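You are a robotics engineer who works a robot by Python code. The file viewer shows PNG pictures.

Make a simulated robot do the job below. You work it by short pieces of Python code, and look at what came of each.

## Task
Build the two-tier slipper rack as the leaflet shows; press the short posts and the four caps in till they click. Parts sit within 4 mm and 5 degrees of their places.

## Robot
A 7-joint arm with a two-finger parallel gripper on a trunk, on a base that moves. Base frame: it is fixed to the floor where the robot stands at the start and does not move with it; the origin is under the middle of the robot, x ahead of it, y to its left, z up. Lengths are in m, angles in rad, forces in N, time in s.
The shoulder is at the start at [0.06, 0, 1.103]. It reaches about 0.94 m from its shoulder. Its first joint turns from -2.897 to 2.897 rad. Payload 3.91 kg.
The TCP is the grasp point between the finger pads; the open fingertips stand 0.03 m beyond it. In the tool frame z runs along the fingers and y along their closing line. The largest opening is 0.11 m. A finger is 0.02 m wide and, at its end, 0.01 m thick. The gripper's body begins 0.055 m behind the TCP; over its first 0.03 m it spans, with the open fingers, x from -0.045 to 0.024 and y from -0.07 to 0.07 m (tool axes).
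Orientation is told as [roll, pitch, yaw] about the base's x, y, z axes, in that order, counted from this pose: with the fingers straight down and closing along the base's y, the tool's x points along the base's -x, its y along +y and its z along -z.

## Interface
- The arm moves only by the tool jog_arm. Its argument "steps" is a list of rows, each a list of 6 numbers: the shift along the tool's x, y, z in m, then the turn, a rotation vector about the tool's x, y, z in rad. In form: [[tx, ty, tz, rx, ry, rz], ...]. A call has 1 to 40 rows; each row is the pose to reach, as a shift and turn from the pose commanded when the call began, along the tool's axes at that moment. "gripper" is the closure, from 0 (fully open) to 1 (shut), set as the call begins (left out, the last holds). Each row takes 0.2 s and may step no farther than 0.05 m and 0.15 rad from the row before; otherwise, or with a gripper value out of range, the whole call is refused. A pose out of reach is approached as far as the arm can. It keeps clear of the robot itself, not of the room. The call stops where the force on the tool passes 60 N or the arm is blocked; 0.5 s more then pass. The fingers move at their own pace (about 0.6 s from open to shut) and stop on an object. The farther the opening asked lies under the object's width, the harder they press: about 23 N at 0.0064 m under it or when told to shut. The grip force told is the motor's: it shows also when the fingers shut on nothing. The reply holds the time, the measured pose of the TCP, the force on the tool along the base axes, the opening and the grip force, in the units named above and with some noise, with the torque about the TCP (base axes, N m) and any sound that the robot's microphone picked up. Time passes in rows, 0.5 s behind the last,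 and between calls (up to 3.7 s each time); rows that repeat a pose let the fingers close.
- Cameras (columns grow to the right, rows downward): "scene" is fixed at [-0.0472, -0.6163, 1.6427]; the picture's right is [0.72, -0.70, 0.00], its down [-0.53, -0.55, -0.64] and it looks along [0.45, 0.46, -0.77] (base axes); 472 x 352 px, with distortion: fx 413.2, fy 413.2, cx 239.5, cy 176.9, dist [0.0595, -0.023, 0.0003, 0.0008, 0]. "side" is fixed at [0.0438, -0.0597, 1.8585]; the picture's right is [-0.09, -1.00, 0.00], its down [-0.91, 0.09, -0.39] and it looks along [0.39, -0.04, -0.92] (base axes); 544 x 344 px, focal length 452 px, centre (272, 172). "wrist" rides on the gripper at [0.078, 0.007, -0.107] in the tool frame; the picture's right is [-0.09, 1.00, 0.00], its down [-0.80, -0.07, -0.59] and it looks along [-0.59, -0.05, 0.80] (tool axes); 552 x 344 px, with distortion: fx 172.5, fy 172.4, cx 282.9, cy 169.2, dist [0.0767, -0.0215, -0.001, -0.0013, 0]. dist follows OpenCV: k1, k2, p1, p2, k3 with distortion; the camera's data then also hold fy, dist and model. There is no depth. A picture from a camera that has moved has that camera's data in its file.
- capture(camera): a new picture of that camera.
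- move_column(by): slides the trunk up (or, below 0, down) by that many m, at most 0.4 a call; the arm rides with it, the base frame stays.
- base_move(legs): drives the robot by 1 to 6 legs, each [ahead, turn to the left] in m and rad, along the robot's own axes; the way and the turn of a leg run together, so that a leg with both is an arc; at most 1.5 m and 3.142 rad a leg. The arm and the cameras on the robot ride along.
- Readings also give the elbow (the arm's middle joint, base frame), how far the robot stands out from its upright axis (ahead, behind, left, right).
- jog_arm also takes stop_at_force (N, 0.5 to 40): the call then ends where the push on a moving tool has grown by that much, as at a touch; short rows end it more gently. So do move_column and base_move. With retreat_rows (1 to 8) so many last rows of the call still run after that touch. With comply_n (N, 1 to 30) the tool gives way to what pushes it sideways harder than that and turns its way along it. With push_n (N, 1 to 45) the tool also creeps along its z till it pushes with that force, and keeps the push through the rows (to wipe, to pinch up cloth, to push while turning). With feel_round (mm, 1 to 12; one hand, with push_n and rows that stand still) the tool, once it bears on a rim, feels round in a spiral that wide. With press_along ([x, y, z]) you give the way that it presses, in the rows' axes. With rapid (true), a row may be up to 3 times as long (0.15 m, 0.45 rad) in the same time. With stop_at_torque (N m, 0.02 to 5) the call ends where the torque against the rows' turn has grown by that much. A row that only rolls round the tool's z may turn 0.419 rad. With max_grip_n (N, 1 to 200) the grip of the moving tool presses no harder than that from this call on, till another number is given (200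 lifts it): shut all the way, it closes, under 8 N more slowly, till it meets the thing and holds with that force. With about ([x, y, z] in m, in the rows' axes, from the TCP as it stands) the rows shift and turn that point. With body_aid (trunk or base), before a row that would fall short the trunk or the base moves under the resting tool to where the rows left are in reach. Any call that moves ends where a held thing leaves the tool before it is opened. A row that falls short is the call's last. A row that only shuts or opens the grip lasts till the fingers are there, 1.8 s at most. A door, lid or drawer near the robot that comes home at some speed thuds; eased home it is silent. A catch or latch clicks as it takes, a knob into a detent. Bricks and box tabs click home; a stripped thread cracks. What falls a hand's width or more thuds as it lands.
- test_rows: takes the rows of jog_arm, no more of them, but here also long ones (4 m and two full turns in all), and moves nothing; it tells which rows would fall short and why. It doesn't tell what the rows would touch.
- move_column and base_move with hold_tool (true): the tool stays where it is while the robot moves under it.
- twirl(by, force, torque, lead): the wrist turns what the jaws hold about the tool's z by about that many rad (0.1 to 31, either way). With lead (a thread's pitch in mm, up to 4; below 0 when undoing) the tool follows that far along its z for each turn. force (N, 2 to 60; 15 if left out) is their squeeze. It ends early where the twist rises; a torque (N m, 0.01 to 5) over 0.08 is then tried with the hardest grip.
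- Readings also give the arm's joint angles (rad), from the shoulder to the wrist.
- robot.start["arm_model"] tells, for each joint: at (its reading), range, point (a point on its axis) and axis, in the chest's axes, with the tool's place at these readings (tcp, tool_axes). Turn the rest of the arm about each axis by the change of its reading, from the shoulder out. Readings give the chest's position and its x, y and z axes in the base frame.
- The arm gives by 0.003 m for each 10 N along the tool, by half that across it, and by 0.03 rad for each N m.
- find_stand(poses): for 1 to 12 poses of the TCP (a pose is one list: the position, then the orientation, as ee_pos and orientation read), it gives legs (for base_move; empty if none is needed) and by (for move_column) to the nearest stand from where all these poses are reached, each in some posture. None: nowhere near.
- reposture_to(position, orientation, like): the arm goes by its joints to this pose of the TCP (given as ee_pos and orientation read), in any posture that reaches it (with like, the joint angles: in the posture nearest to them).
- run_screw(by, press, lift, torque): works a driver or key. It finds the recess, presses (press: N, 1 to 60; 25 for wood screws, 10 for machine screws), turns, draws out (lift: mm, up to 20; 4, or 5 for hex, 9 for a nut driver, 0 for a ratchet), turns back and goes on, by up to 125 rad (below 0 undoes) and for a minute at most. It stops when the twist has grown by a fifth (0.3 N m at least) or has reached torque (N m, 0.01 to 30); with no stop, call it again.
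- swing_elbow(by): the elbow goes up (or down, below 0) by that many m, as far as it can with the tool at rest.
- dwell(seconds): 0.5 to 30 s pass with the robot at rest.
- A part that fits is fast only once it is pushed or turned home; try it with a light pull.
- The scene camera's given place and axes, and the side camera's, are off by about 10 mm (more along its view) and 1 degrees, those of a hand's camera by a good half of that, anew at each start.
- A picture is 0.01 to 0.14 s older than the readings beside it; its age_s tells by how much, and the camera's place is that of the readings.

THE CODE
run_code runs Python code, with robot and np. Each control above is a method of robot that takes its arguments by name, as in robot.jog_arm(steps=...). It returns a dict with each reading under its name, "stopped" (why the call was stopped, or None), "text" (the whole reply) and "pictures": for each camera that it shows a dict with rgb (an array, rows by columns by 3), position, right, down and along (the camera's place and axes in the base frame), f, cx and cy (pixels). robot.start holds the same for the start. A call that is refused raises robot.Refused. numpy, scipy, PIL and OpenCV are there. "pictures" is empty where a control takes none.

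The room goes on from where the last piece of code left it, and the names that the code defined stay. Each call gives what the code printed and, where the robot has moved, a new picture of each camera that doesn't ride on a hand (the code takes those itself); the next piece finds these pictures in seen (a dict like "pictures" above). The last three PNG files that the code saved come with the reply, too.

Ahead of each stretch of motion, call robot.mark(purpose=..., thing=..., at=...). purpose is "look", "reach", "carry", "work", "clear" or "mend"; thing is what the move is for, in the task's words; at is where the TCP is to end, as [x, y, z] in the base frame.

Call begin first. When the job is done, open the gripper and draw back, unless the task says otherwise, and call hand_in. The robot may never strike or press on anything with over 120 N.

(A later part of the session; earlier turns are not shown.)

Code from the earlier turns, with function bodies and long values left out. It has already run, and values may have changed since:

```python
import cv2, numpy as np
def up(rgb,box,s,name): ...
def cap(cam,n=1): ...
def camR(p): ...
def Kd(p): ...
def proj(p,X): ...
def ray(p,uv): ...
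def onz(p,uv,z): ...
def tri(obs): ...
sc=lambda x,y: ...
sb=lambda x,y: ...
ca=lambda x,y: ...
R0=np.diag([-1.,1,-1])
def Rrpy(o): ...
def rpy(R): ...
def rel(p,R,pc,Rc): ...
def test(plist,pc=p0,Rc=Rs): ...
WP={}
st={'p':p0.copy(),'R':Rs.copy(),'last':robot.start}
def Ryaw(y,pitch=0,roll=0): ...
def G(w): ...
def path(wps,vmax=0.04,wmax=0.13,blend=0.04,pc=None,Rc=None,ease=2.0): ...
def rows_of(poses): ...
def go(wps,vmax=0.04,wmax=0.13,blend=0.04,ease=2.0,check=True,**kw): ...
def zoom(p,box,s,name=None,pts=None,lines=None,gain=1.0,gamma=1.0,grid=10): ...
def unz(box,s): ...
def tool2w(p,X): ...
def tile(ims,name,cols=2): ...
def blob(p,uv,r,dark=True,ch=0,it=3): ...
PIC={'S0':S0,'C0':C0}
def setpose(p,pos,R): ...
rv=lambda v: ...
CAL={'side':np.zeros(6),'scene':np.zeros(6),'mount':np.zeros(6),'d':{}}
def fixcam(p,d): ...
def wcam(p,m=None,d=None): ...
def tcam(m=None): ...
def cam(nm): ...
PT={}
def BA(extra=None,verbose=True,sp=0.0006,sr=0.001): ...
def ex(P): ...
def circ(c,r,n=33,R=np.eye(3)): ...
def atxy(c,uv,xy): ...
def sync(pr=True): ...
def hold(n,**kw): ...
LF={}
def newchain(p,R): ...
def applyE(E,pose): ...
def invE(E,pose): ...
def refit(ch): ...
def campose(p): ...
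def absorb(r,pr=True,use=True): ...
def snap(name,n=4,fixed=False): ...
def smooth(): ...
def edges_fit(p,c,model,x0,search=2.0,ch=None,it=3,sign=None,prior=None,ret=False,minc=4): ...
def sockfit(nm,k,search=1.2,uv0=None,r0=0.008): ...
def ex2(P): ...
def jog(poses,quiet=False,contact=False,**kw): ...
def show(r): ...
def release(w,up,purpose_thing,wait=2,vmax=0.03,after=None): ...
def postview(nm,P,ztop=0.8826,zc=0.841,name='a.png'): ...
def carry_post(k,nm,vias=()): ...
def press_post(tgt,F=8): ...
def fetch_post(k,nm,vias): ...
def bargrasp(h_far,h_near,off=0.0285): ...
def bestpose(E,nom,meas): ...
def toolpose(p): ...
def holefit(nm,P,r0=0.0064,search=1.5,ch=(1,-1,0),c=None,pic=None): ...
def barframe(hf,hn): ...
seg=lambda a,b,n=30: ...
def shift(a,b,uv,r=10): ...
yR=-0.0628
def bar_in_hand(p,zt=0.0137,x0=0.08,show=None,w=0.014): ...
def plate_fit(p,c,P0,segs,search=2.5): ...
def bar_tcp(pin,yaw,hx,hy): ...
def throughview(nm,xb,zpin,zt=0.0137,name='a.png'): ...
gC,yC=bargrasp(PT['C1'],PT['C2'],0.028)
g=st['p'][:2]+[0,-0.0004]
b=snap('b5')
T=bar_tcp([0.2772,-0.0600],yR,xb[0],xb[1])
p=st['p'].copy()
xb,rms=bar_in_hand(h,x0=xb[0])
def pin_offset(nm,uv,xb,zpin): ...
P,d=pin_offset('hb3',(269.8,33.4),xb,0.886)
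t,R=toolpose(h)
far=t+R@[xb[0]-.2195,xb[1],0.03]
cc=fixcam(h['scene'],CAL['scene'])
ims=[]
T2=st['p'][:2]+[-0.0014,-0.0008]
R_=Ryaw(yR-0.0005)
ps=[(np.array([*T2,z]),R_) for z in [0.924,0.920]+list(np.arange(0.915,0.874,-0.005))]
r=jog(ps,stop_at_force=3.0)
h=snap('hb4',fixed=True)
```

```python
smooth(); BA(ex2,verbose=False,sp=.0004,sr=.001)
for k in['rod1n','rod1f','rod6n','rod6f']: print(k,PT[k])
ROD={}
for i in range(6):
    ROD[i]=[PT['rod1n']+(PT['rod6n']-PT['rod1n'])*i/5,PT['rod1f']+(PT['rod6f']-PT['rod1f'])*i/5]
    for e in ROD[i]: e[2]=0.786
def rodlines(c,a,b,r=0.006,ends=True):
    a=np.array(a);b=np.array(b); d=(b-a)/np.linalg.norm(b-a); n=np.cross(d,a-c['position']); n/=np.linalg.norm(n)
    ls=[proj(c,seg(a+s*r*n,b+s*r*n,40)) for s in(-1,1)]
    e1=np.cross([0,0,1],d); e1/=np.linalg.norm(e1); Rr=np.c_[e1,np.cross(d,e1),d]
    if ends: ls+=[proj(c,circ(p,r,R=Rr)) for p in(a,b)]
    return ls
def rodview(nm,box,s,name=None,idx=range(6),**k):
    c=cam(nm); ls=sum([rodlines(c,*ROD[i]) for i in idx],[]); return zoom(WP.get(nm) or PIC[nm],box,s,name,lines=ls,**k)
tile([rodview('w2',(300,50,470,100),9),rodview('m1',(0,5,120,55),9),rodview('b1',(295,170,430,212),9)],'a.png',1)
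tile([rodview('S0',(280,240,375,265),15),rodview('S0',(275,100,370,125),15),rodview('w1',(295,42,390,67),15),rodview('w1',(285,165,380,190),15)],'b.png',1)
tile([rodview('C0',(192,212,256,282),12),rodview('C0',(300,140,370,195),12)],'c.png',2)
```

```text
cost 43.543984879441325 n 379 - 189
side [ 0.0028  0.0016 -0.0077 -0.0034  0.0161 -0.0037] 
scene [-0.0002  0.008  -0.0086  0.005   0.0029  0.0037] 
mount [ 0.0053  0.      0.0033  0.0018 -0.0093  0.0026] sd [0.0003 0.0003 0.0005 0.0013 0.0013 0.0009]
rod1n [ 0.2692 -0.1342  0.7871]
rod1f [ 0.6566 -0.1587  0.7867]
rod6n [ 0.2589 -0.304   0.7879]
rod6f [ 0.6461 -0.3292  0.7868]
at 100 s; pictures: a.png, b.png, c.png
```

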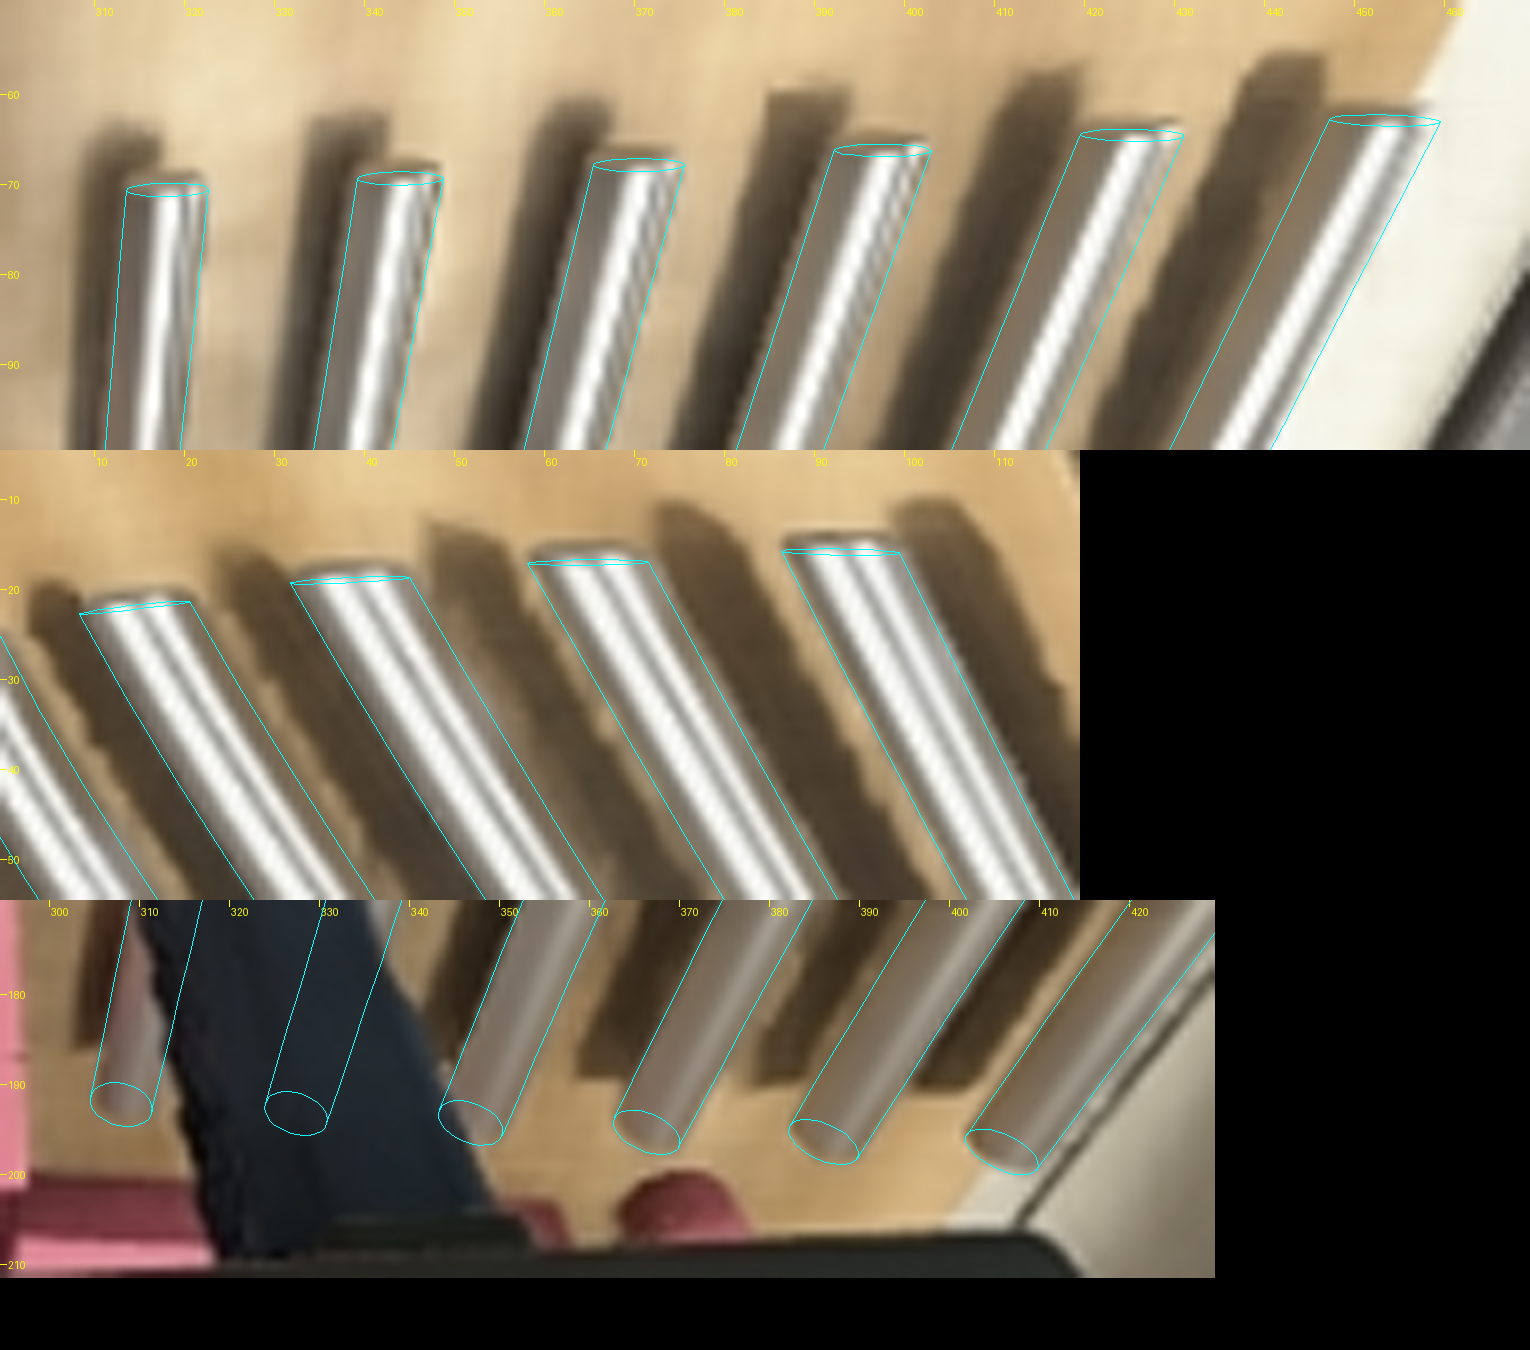

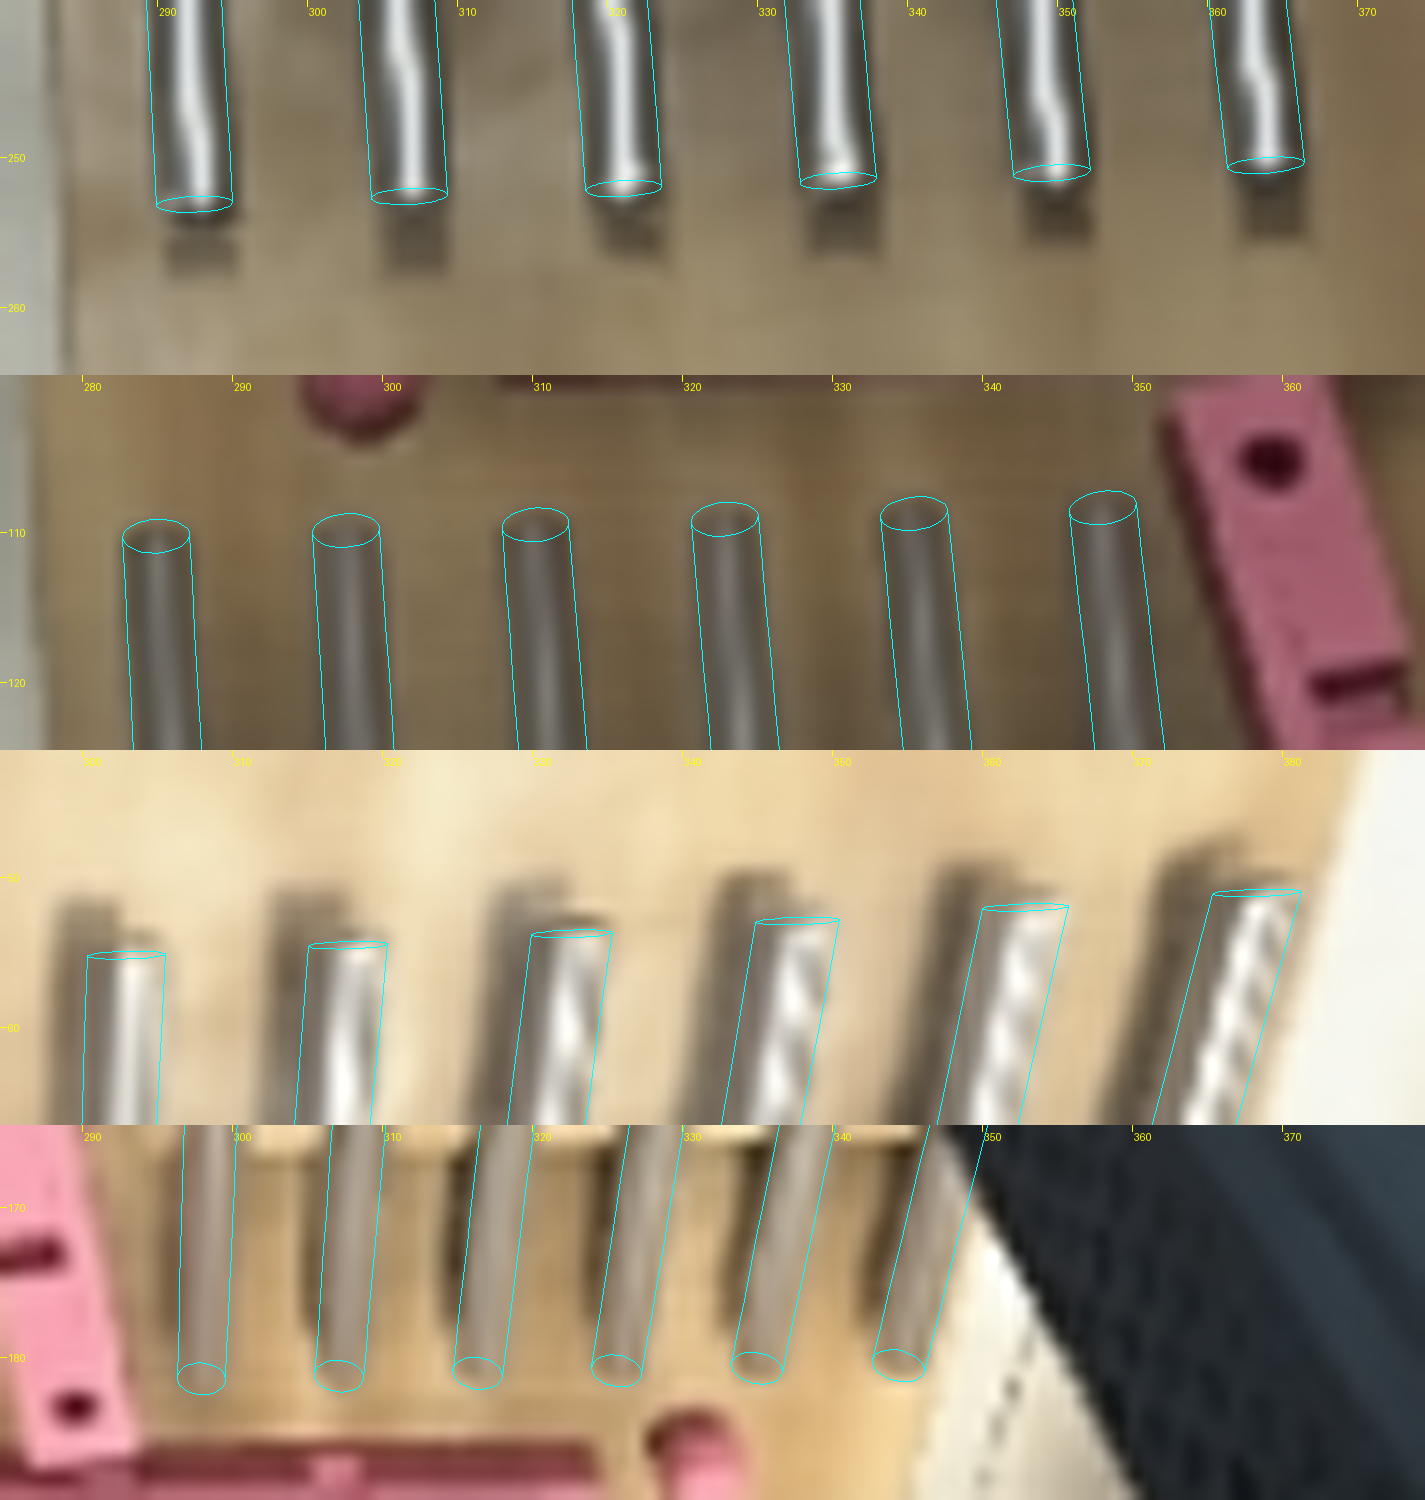

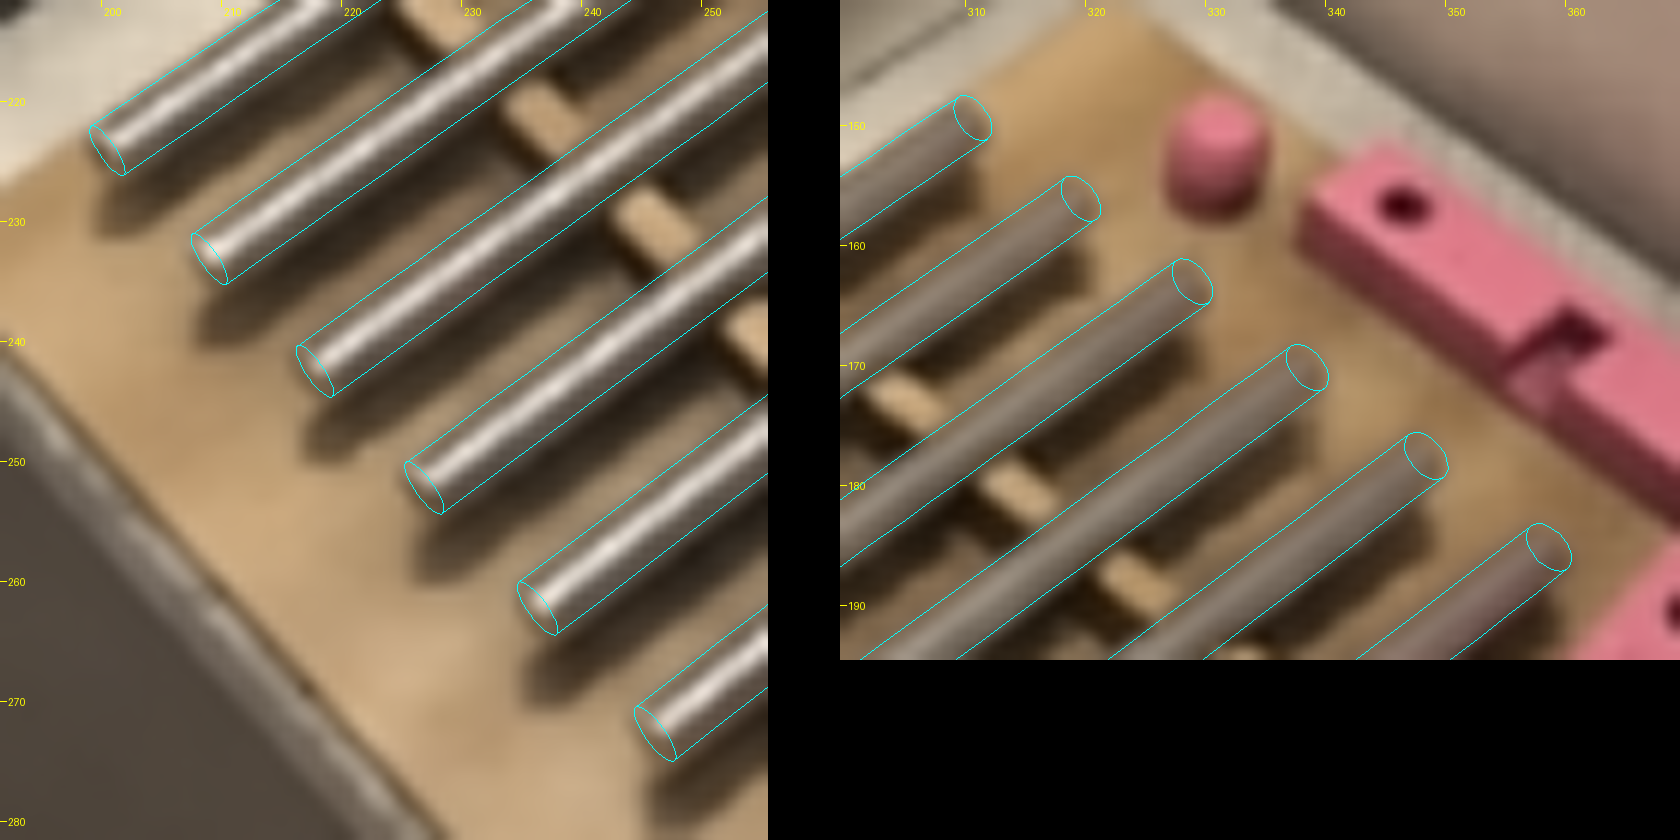

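```python
tc=tcam(); h=WP['hb3']
def notch_lines(x,zt=0.0132,dep=0.012,yw=-0.006,hw=0.007):
    ls=[]
    for xc in(x[0]-0.05,x[0]-0.1098):
        for z in(zt,zt+dep):
            ls.append(proj(tc,np.array([[xc-hw,.014,z],[xc-hw,yw,z],[xc+hw,yw,z],[xc+hw,.014,z]])+[0,x[1],0]))
    return ls
zoom(h,(250,100,315,200),13,'a.png',lines=notch_lines(xb),gamma=.7,grid=5)
release(0.030,0.06,'side bar') if False else None
release(0.036,0.06,'side bar'); a=snap('a_b2',fixed=True)
for i in range(6): ROD[i][0]=ROD[i][0]+[-0.0014,0.0001,0]; ROD[i][1]=ROD[i][1]+[-0.0007,0,0]
rodview('a_b2',(60,10,300,90),6,'b.png')
zoom(a,(0,0,552,230),3,'c.png',grid=50)
```

```text
t 102.0 pos [0.3578, -0.0671, 0.9366] ori [0.0, -0.005, -0.062] F [0.4, 0.5, 0.4] T [-0.01, -0.02, -0.01] w 0.0366 g 0.1
   q [-0.124, -0.18, -0.298, 2.196, -0.059, 1.115, -0.082] elbow [0.0312, -0.0162, 1.2638] chest z 0.8821 []
   est [ 0.3581 -0.0657  0.9381] [-0.0001 -0.0007 -0.0633] ee- [-0.4 -1.5 -1.6] cam- [ 0.2 -1.8 -0.1] rot [-0.8 -3.9  0.2]
at 102 s; pictures: scene, side, a.png, b.png, c.png
```

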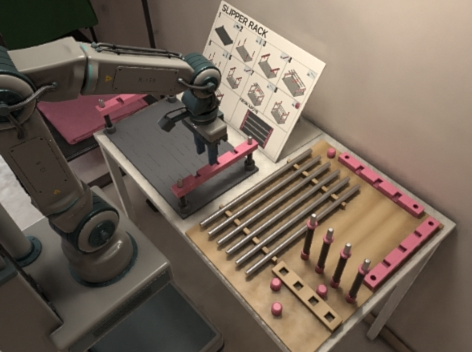

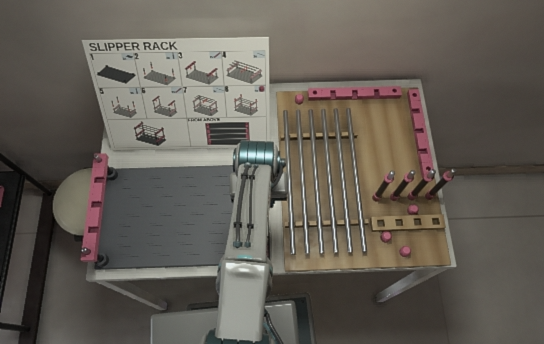

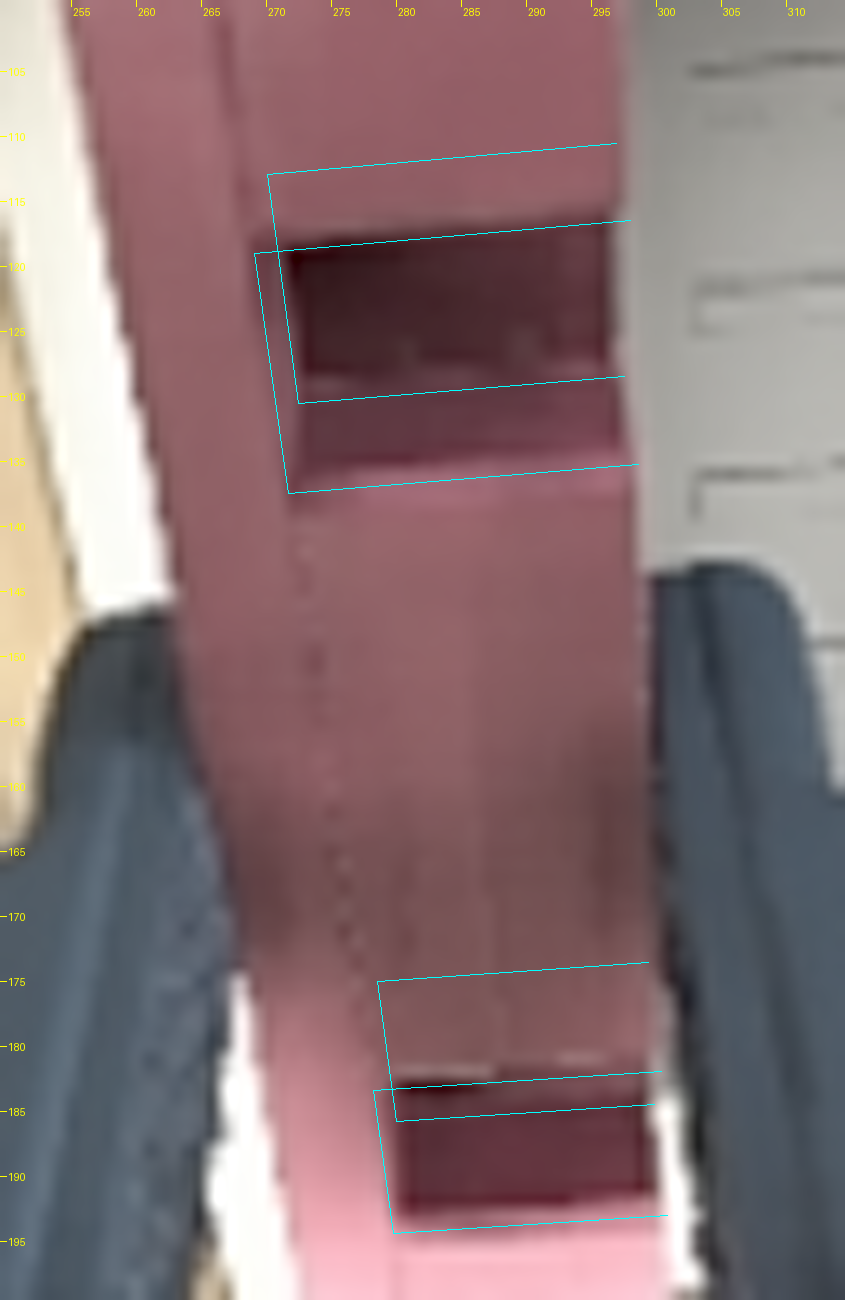

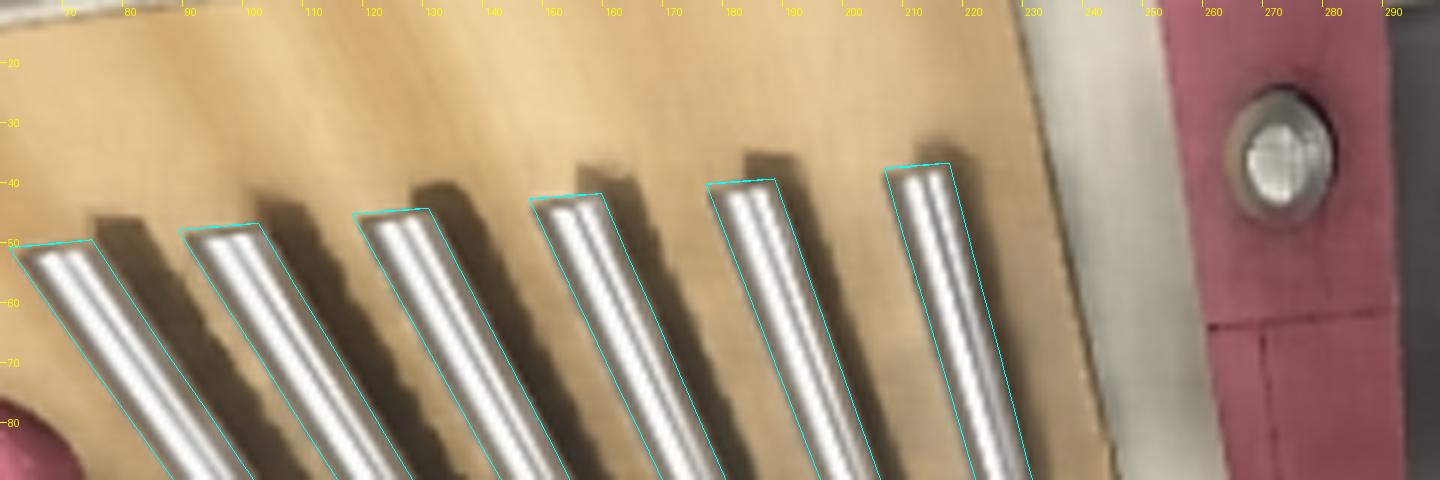

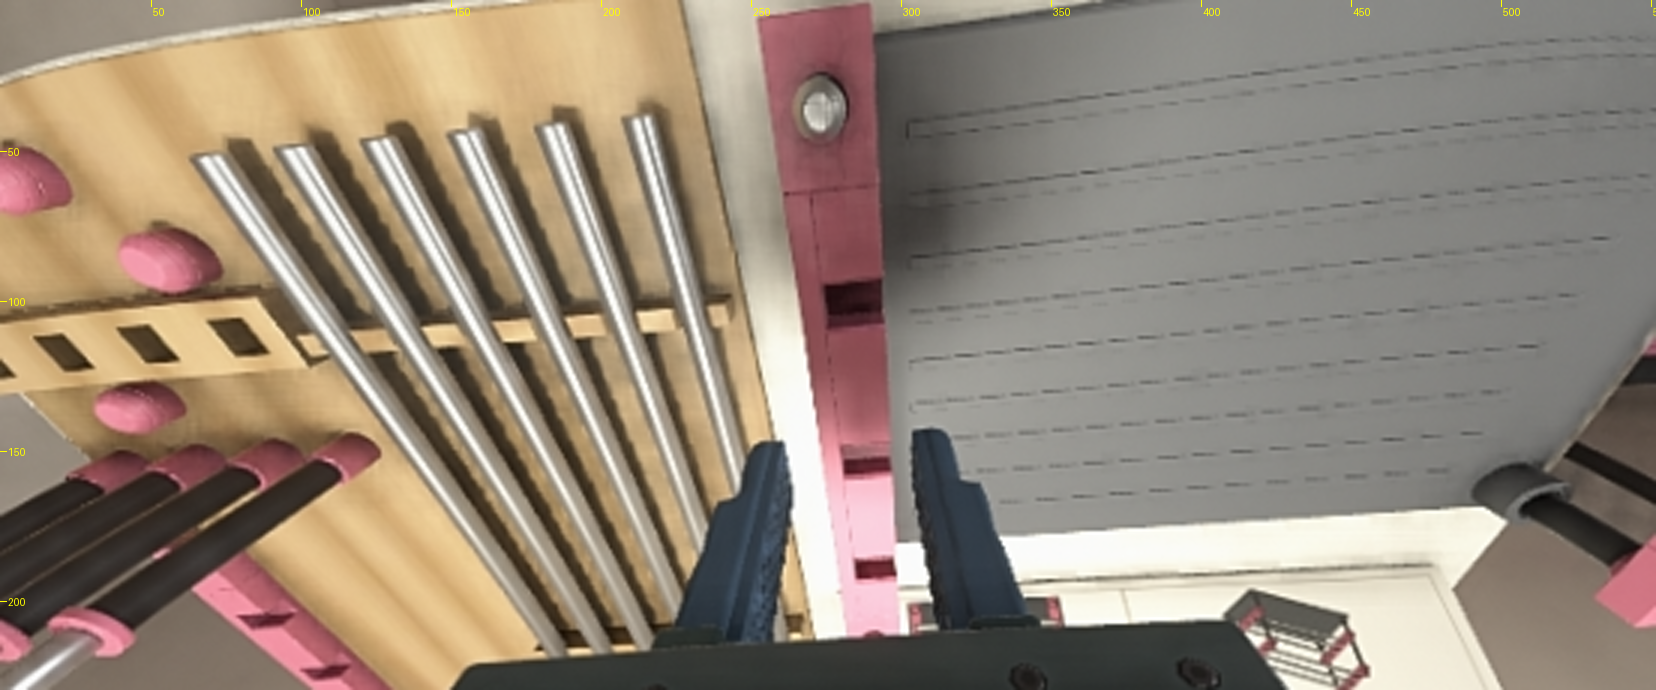

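```python
def bar_world(nm,near,yaw,z,side,show=None):
    """side=+1: notches open to +y"""
    p=WP[nm]; c=cam(nm)
    def model(x):
        o=np.array([x[0],x[1],z]); Rz=rv([0,0,x[2]]); T=lambda a,b,n=25:seg([*a,0],[*b,0],n)@Rz.T+o
        return [T((-.012,.014),(.04,.014)),T((-.012,-.014),(.04,-.014)),T((.06,.014),(.1,.014)),T((.06,-.014),(.1,-.014)),T((.122,.014),(.158,.014)),T((.122,-.014),(.158,-.014)),
                T((-.018,-.01),(-.018,.01),12),T((.043,-.003*side),(.043,.011*side),12),T((.103,-.003*side),(.103,.011*side),12)]
    x=[near[0],near[1],yaw]
    for s in(2.5,1.5): x,rms=edges_fit(p,c,model,x,search=s,ch=(1,-1,0),minc=3)
    im=zoom(p,(240,0,320,215),6,show,lines=[proj(c,c_) for c_ in model(x)])
    return x,rms,im
smooth()
xl,rl,i1=bar_world('a_b1',(0.3013,0.3192),yR,0.865,-1); xr,rr,i2=bar_world('a_b2',(0.2765,-0.0603),yR,0.865,1)
print(xl,rl,xr,rr,np.linalg.norm(xl[:2]-xr[:2]),np.arctan2(*(xl[:2]-xr[:2])[::-1])-np.pi/2); tile([i1,i2],'a.png')
def segdist(P,a,b):
    d=b-a; t=np.clip((P-a)@d/(d@d),0,1); return np.linalg.norm(P-(a+t[:,None]*d),axis=1)
def leafdist(P):
    u=np.linspace(0,1,30); U,V=np.meshgrid(u,u); U=U.ravel()[:,None];V=V.ravel()[:,None]
    Q=(1-V)*((1-U)*LF['BL']+U*LF['BR'])+V*((1-U)*LF['TL']+U*LF['TR'])
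    return np.linalg.norm(P[:,None]-Q[None],axis=2).min(1)
OBST={}
def setobst(name,a,b,r): OBST[name]=(np.array(a,float),np.array(b,float),r)
for k in['l1','l2','l3','l4']: setobst(k,[*PT[k][:2],.765],[*PT[k][:2],.925],.011)
for k in['kFL','kNL','kFR','kNR']: setobst(k,[*PT[k][:2],.765],[*PT[k][:2],.881],.006)
setobst('barL',[.283,.3205,.855],[.539,.304,.855],.017); setobst('barR',[.258,-.059,.855],[.514,-.0755,.855],.017)
setobst('robot',[.06,0,.7],[.06,0,.93],.11)
def hand_pts(half=0.058):
    P=[[x,y,z] for x in(-.045,-.01,.028) for y in np.linspace(-half,half,5) for z in(-.055,-.075,-.10)]
    P+=[[x,y,z] for x in(.06,.085,.102) for y in(-.012,.02) for z in(-.10,-.13)]
    P+=[[x,y,z] for x in(-.01,.01) for y in(-.025,.025) for z in(.03,0,-.03)]
    P+=[[.05*np.cos(a),.05*np.sin(a),z] for a in np.arange(0,6.28,.78) for z in(-.13,-.17,-.21)]
    return np.array(P)
def clearance(poses,pts,skip=(),pr=True):
    out={}
    for i,(p,R) in enumerate(poses):
        P=pts@R.T+p
        for k,(a,b,r) in OBST.items():
            if k in skip: continue
            d=segdist(P,a,b).min()-r
            if d<out.get(k,(9,))[0]: out[k]=(round(float(d),3),i)
        d=leafdist(P).min()
        if d<out.get('leaflet',(9,))[0]: out['leaflet']=(round(float(d),3),i)
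    o={k:v for k,v in sorted(out.items(),key=lambda kv:kv[1][0]) if v[0]<0.06}
    if pr: print('clearance',len(poses),o)
    return o
for i in range(6): ROD[i][0]=ROD[i][0]+[0.0004,0,0]
def rodgrasp(i,lean=0.0,zt=0.018):
    a,b=ROD[i]; c=(a+b)/2; yaw=np.arctan2(*(b-a)[1::-1]); R=rv([0,0,yaw])@rv([lean,0,0])@R0
    return c-R@[0,0,zt],R
gp,gR=rodgrasp(0,0.17); print(gp,rpy(gR),gR[:,2])
ap=path([(gp-gR[:,2]*0.13+[-0.01,0,0],gR),(gp-gR[:,2]*0.06,None),(gp,None)],vmax=0.025,blend=0.025); clearance(ap,hand_pts()); print(robot.test_rows(steps=rows_of(ap))['text'])
```

```text
[ 0.3005  0.3185 -0.0645] 0.16827588225723078 [ 0.2756 -0.0612 -0.0623] 0.3676607327754374 0.3805104007937623 -0.06546406790695869
[ 0.4619 -0.1495  0.8037] [ 0.17    0.     -0.0632] [ 0.0107  0.1688 -0.9856]
clearance 13 {'barR': (0.015, 12), 'kFR': (0.028, 12)}
every row is in reach
at 102 s; pictures: scene, side, a.png
```

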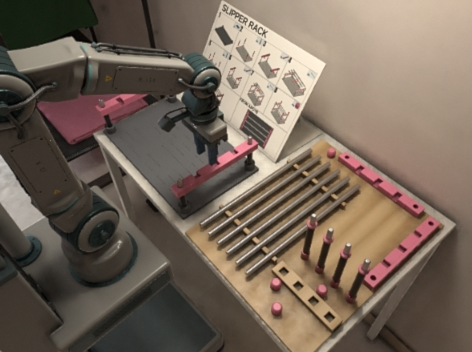

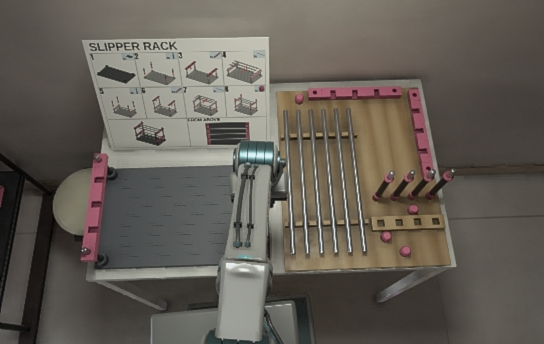

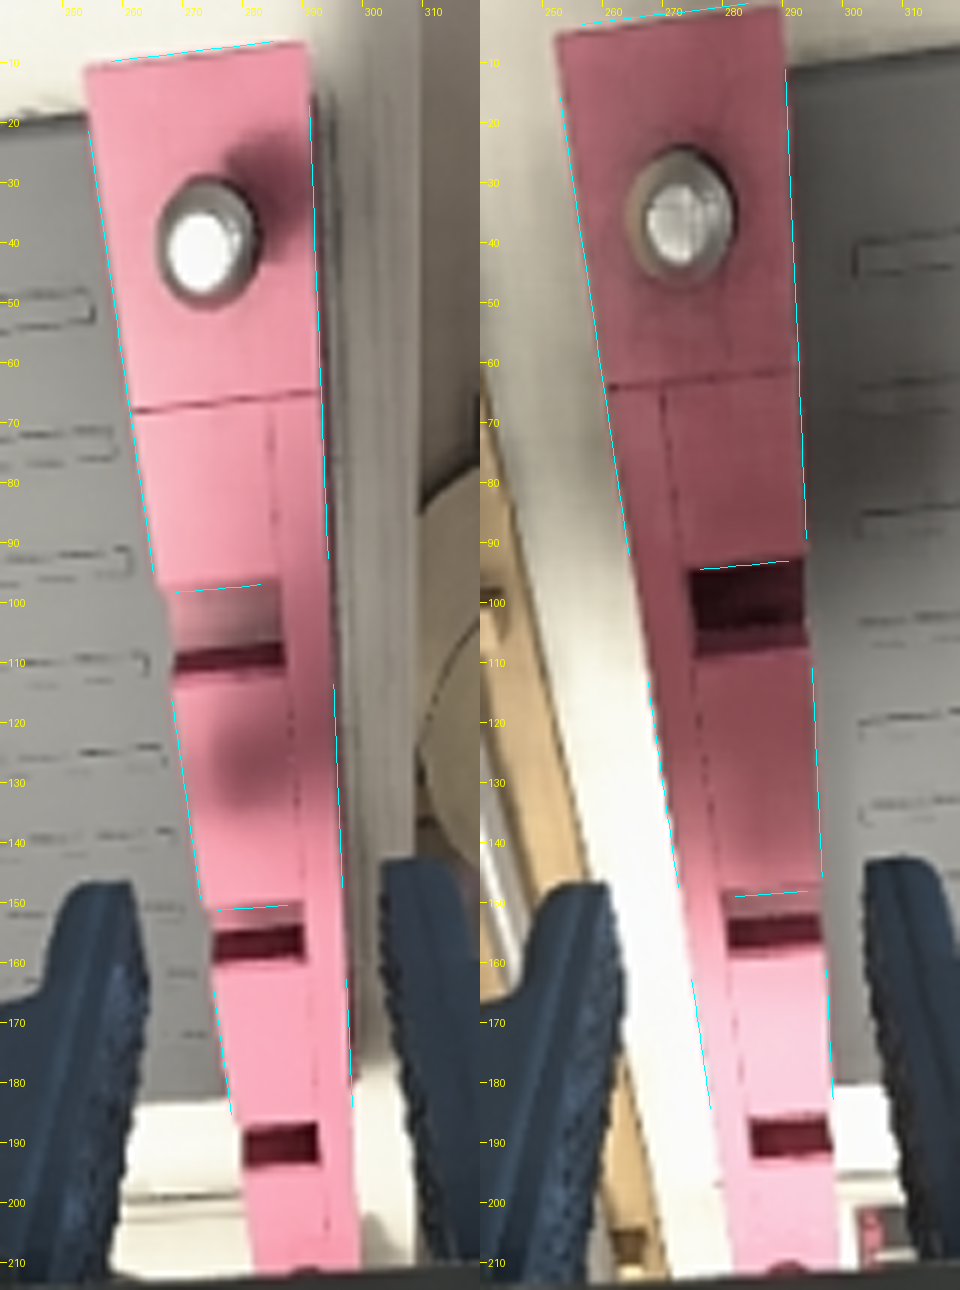

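```python
RK={'L':np.array([0.3006,0.3187]),'R':np.array([0.2758,-0.0607]),'yaw':-0.0640}
def notch(j):
    d=np.array([np.cos(RK['yaw']),np.sin(RK['yaw'])]); return (RK['L']+RK['R'])/2+d*(0.0499+0.0599*j)
robot.mark(purpose='reach',thing='rod',at=list(gp))
r=jog(ap,gripper=G(0.025))
g=snap('r1',fixed=True); print(toolpose(g)[0]-gp,rpy(toolpose(g)[1]))
rodview('r1',(170,0,400,220),6,'a.png',idx=[0,1,2])
```

```text
t 104.8 pos [0.4608, -0.1481, 0.8023] ori [0.168, 0.001, -0.061] F [-0.1, 0.5, -0.3] T [0.02, 0.0, 0.01] w 0.0254 g 0.2
   q [0.084, 0.375, -0.412, 2.009, 0.389, 0.895, -0.677] elbow [0.2301, -0.029, 1.2212] chest z 0.8821 []
   est [ 0.4619 -0.1493  0.8036] [ 0.1698 -0.0001 -0.0632] ee- [-1.1  1.4 -1.4] cam- [ 0.8  0.2 -1.4] rot [-2.   0.7  2.1]
[-0.0002  0.0003 -0.0008] [ 0.168   0.0006 -0.0612]
at 105 s; pictures: scene, side, a.png
```

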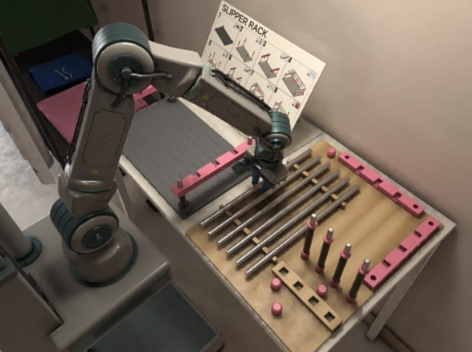

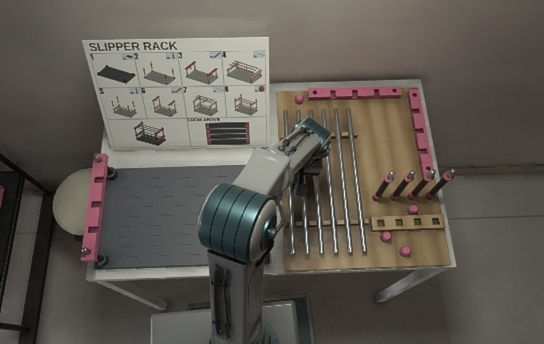

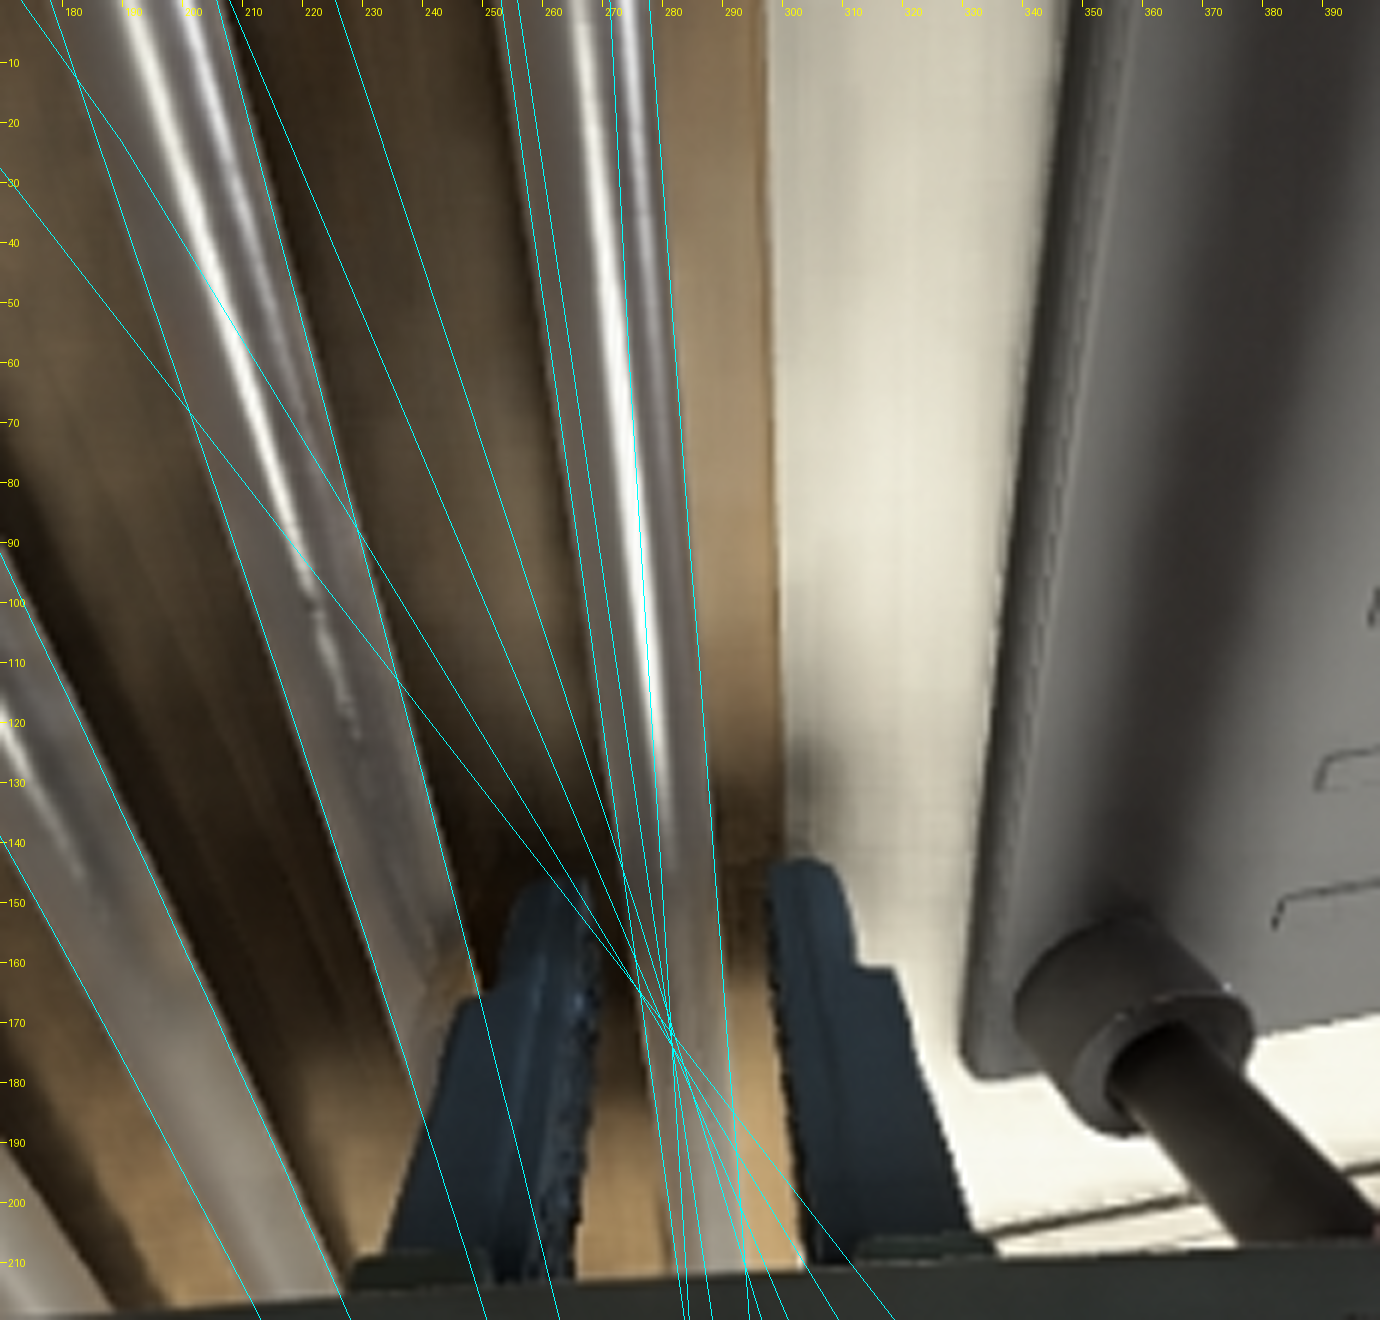

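```python
def rod_pts(zt=0.018): return np.c_[np.linspace(-.195,.195,27),np.zeros(27),np.full(27,zt)]
def rod_carry_path(j,zhov,zcarry,xin=0.0,zt=0.018,turn=+1):
    p=st['p'].copy(); R=st['R']; N=notch(j); yw=RK['yaw']+turn*np.pi/2; Rf=Ryaw(yw)
    T=np.array([*N,0])-Rf@[xin,0,0]
    up=p-R[:,2]*((zcarry-p[2])/-R[2,2])
    return path([(up,None),([min(up[0],T[0])-0.015,0.5*(up[1]+T[1]),zcarry+0.005],Ryaw(RK['yaw']+turn*np.pi/4)),([T[0],T[1],zcarry],Rf),([T[0],T[1],zhov],None)],vmax=0.035,wmax=0.12,blend=[0.03,0.08,0.02],ease=2.5),T,Rf
ps,T,Rf=rod_carry_path(2,0.895,0.94)
clearance(ps,rod_pts()); clearance(ps,hand_pts()); print(robot.test_rows(steps=rows_of(ps))['text'])
for p,R in ps: print(p,rpy(R))
```

```text
clearance 21 {'barL': (0.005, 20), 'barR': (0.006, 20), 'leaflet': (0.011, 6), 'kFR': (0.039, 8), 'kFL': (0.046, 20)}
clearance 21 {'barR': (0.019, 0), 'kFR': (0.028, 0)}
every row is in reach
[ 0.4618 -0.1504  0.8103] [ 0.1698 -0.0001 -0.0632]
[ 0.4616 -0.1539  0.8307] [ 0.1698 -0.0001 -0.0632]
[ 0.4612 -0.1594  0.8629] [ 0.1698 -0.0001 -0.0632]
[ 0.4608 -0.1652  0.8968] [ 0.1698 -0.0001 -0.0632]
[ 0.4598 -0.1656  0.9304] [ 0.1698 -0.0001 -0.0632]
[ 0.4579 -0.152   0.9398] [ 0.1477 -0.0079  0.0422]
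[ 0.4554 -0.1317  0.9414] [ 0.1228 -0.0137  0.1575]
[ 0.4527 -0.1103  0.9421] [ 0.0973 -0.0166  0.273 ]
[ 0.4502 -0.0889  0.9429] [ 0.0717 -0.0165  0.3885]
[ 0.4483 -0.0675  0.9434] [ 0.0463 -0.0135  0.504 ]
[ 0.4471 -0.0462  0.9437] [ 0.0214 -0.0076  0.6194]
[ 0.4466 -0.0247  0.9437] [0.     0.     0.7349]
[ 0.4469 -0.0029  0.9436] [0.     0.     0.8528]
[0.4479 0.0189 0.9432] [0.     0.     0.9707]
[0.4496 0.0407 0.9427] [0.     0.     1.0886]
[0.4518 0.0626 0.9419] [0.     0.     1.2065]
[0.4541 0.0844 0.9412] [0.     0.     1.3244]
[0.4562 0.1054 0.9396] [0.     0.     1.4423]
[0.4575 0.1181 0.9225] [0.     0.     1.5068]
[0.4576 0.1181 0.9019] [0.     0.     1.5068]
[0.4576 0.1181 0.895 ] [0.     0.     1.5068]
at 105 s; pictures: scene, side
```

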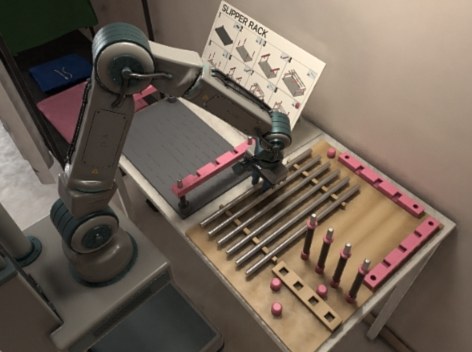

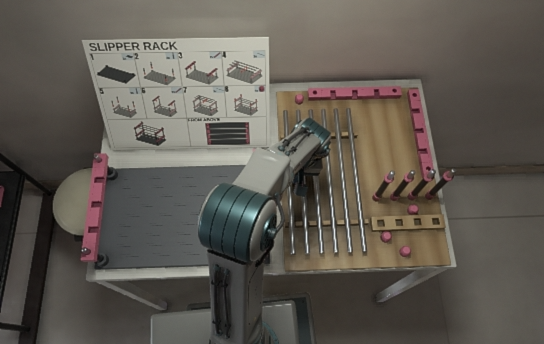

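```python
def rod_carry_path(j,zhov,zcarry,xin=0.0,turn=+1,xb_=0.41,pc=None,Rc=None,ymid=None):
    p=st['p'].copy() if pc is None else pc; R=st['R'] if Rc is None else Rc; N=notch(j); yw=RK['yaw']+turn*np.pi/2; Rf=Ryaw(yw)
    T=np.array([*N,0])-Rf@[xin,0,0]
    up=p-R[:,2]*0.05
    w=[(up,None),([xb_,up[1],zcarry],Ryaw(RK['yaw']))]
    if ymid is not None: w.append(([xb_,ymid,zcarry],Ryaw(RK['yaw']+turn*0.25)))
    w+=[([T[0],T[1],zcarry],Rf),([T[0],T[1],zhov],None)]
    return path(w,vmax=0.035,wmax=0.125,blend=[0.02]+[0.03]*(len(w)-3)+[0.02],ease=2.5,pc=p,Rc=R),T,Rf
ps,T,Rf=rod_carry_path(2,0.895,0.955)
o=clearance(ps[:-3],rod_pts()); clearance(ps,hand_pts()); t=robot.test_rows(steps=rows_of(ps))['text']; print(t)
assert o.get('leaflet',(1,))[0]>0.04 and 'every' in t
r=hold(1,gripper=1.0,contact=True); g=snap('r1b',fixed=True); tg,Rg=toolpose(g)
cin=Rg.T@((ROD[0][0]+ROD[0][1])/2-tg); print('rod centre in hand',cin)
ps,T,Rf=rod_carry_path(2,0.895,0.955,xin=cin[0])
robot.mark(purpose='carry',thing='rod',at=[T[0],T[1],0.876])
r=jog(ps); h=snap('r1c',fixed=True)
def rodhover(nm,cin,j,zbar=0.865,half=0.194):
    h=WP[nm]; t,R=toolpose(h); print('pose',t,rpy(R)); ims=[]
    E=[t+R@[cin[0]+s*half,0,cin[2]] for s in(1,-1)]; d=np.array([np.cos(RK['yaw']),np.sin(RK['yaw']),0]); n=np.array([-d[1],d[0],0])
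    for key in['side','scene']:
        cc=fixcam(h[key],CAL[key])
        for s,B in[(-1,RK['R']),(1,RK['L'])]:
            o=np.array([*B,zbar])+d*(0.0499+0.0599*j)
            ls=[proj(cc,[o+d*a+n*s*b for a,b in[(-.007,-.014),(-.007,.006),(.007,.006),(.007,-.014)]]),proj(cc,[o+d*a+n*s*.014 for a in(-.03,.03)])]+rodlines(cc,*E)
            uv=proj(cc,o)[0]; ims.append(zoom(h[key],(uv[0]-16,uv[1]-16,uv[0]+16,uv[1]+16),18,lines=ls,gamma=.7))
    for s,B in[(-1,RK['R']),(1,RK['L'])]:
        o=np.array([*B,zbar])+d*(0.0499+0.0599*j); e=E[0] if (E[0]-t)@n*s>0 else E[1]; print('end',s,'across',round((e-o)@d*1e3,1),'gap to wall',round((0.006-(e-o)@n*s)*1e3,1),'above',round((e[2]-.006-zbar)*1e3,1))
    tile(ims,'a.png')
rodhover('r1c',cin,2)
zoom(h,(0,0,552,230),3,'b.png',grid=50)
```

```text
clearance 19 {'leaflet': (0.045, 0), 'kFR': (0.05, 8)}
clearance 22 {'barR': (0.019, 0), 'kFR': (0.028, 0)}
every row is in reach
t 105.4 pos [0.4608, -0.1483, 0.8026] ori [0.168, -0.001, -0.061] F [-0.1, 0.4, 0.0] T [0.02, -0.05, -0.01] w 0.0117 g 23.3
   q [0.084, 0.375, -0.412, 2.009, 0.389, 0.895, -0.677] elbow [0.2293, -0.0302, 1.2237] chest z 0.8821 ['mean force: [-0.17, -0.15, 0.44]']
   est [ 0.4619 -0.1493  0.8036] [ 0.1698 -0.0001 -0.0632] ee- [-1.1  1.  -1. ] cam- [ 0.8 -0.3 -0.8] rot [-1.9 -0.7  1.8]
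rod centre in hand [-0.     -0.      0.0173]
t 110.1 pos [0.4561, 0.1182, 0.8936] ori [0.0, 0.0, 1.506] F [1.2, 0.5, -0.7] T [0.0, -0.03, 0.0] w 0.0117 g 22.7
   q [-0.356, 0.157, -0.072, 1.97, 0.014, 1.016, -1.227] elbow [0.1491, 0.0325, 1.2517] chest z 0.8821 []
   est [0.4573 0.1181 0.8946] [-0.0008  0.0002  1.507 ] ee- [-1.5  0.1 -1.4] cam- [-0.7  1.4 -2.3] rot [ 0.6  0.5 -3. ]
pose [0.4568 0.1186 0.8939] [ 0.0006 -0.0005  1.5038]
end -1 across -1.2 gap to wall 2.5 above 5.5
end 1 across -0.5 gap to wall 1.7 above 5.7
at 110 s; pictures: scene, side, a.png, b.png
```

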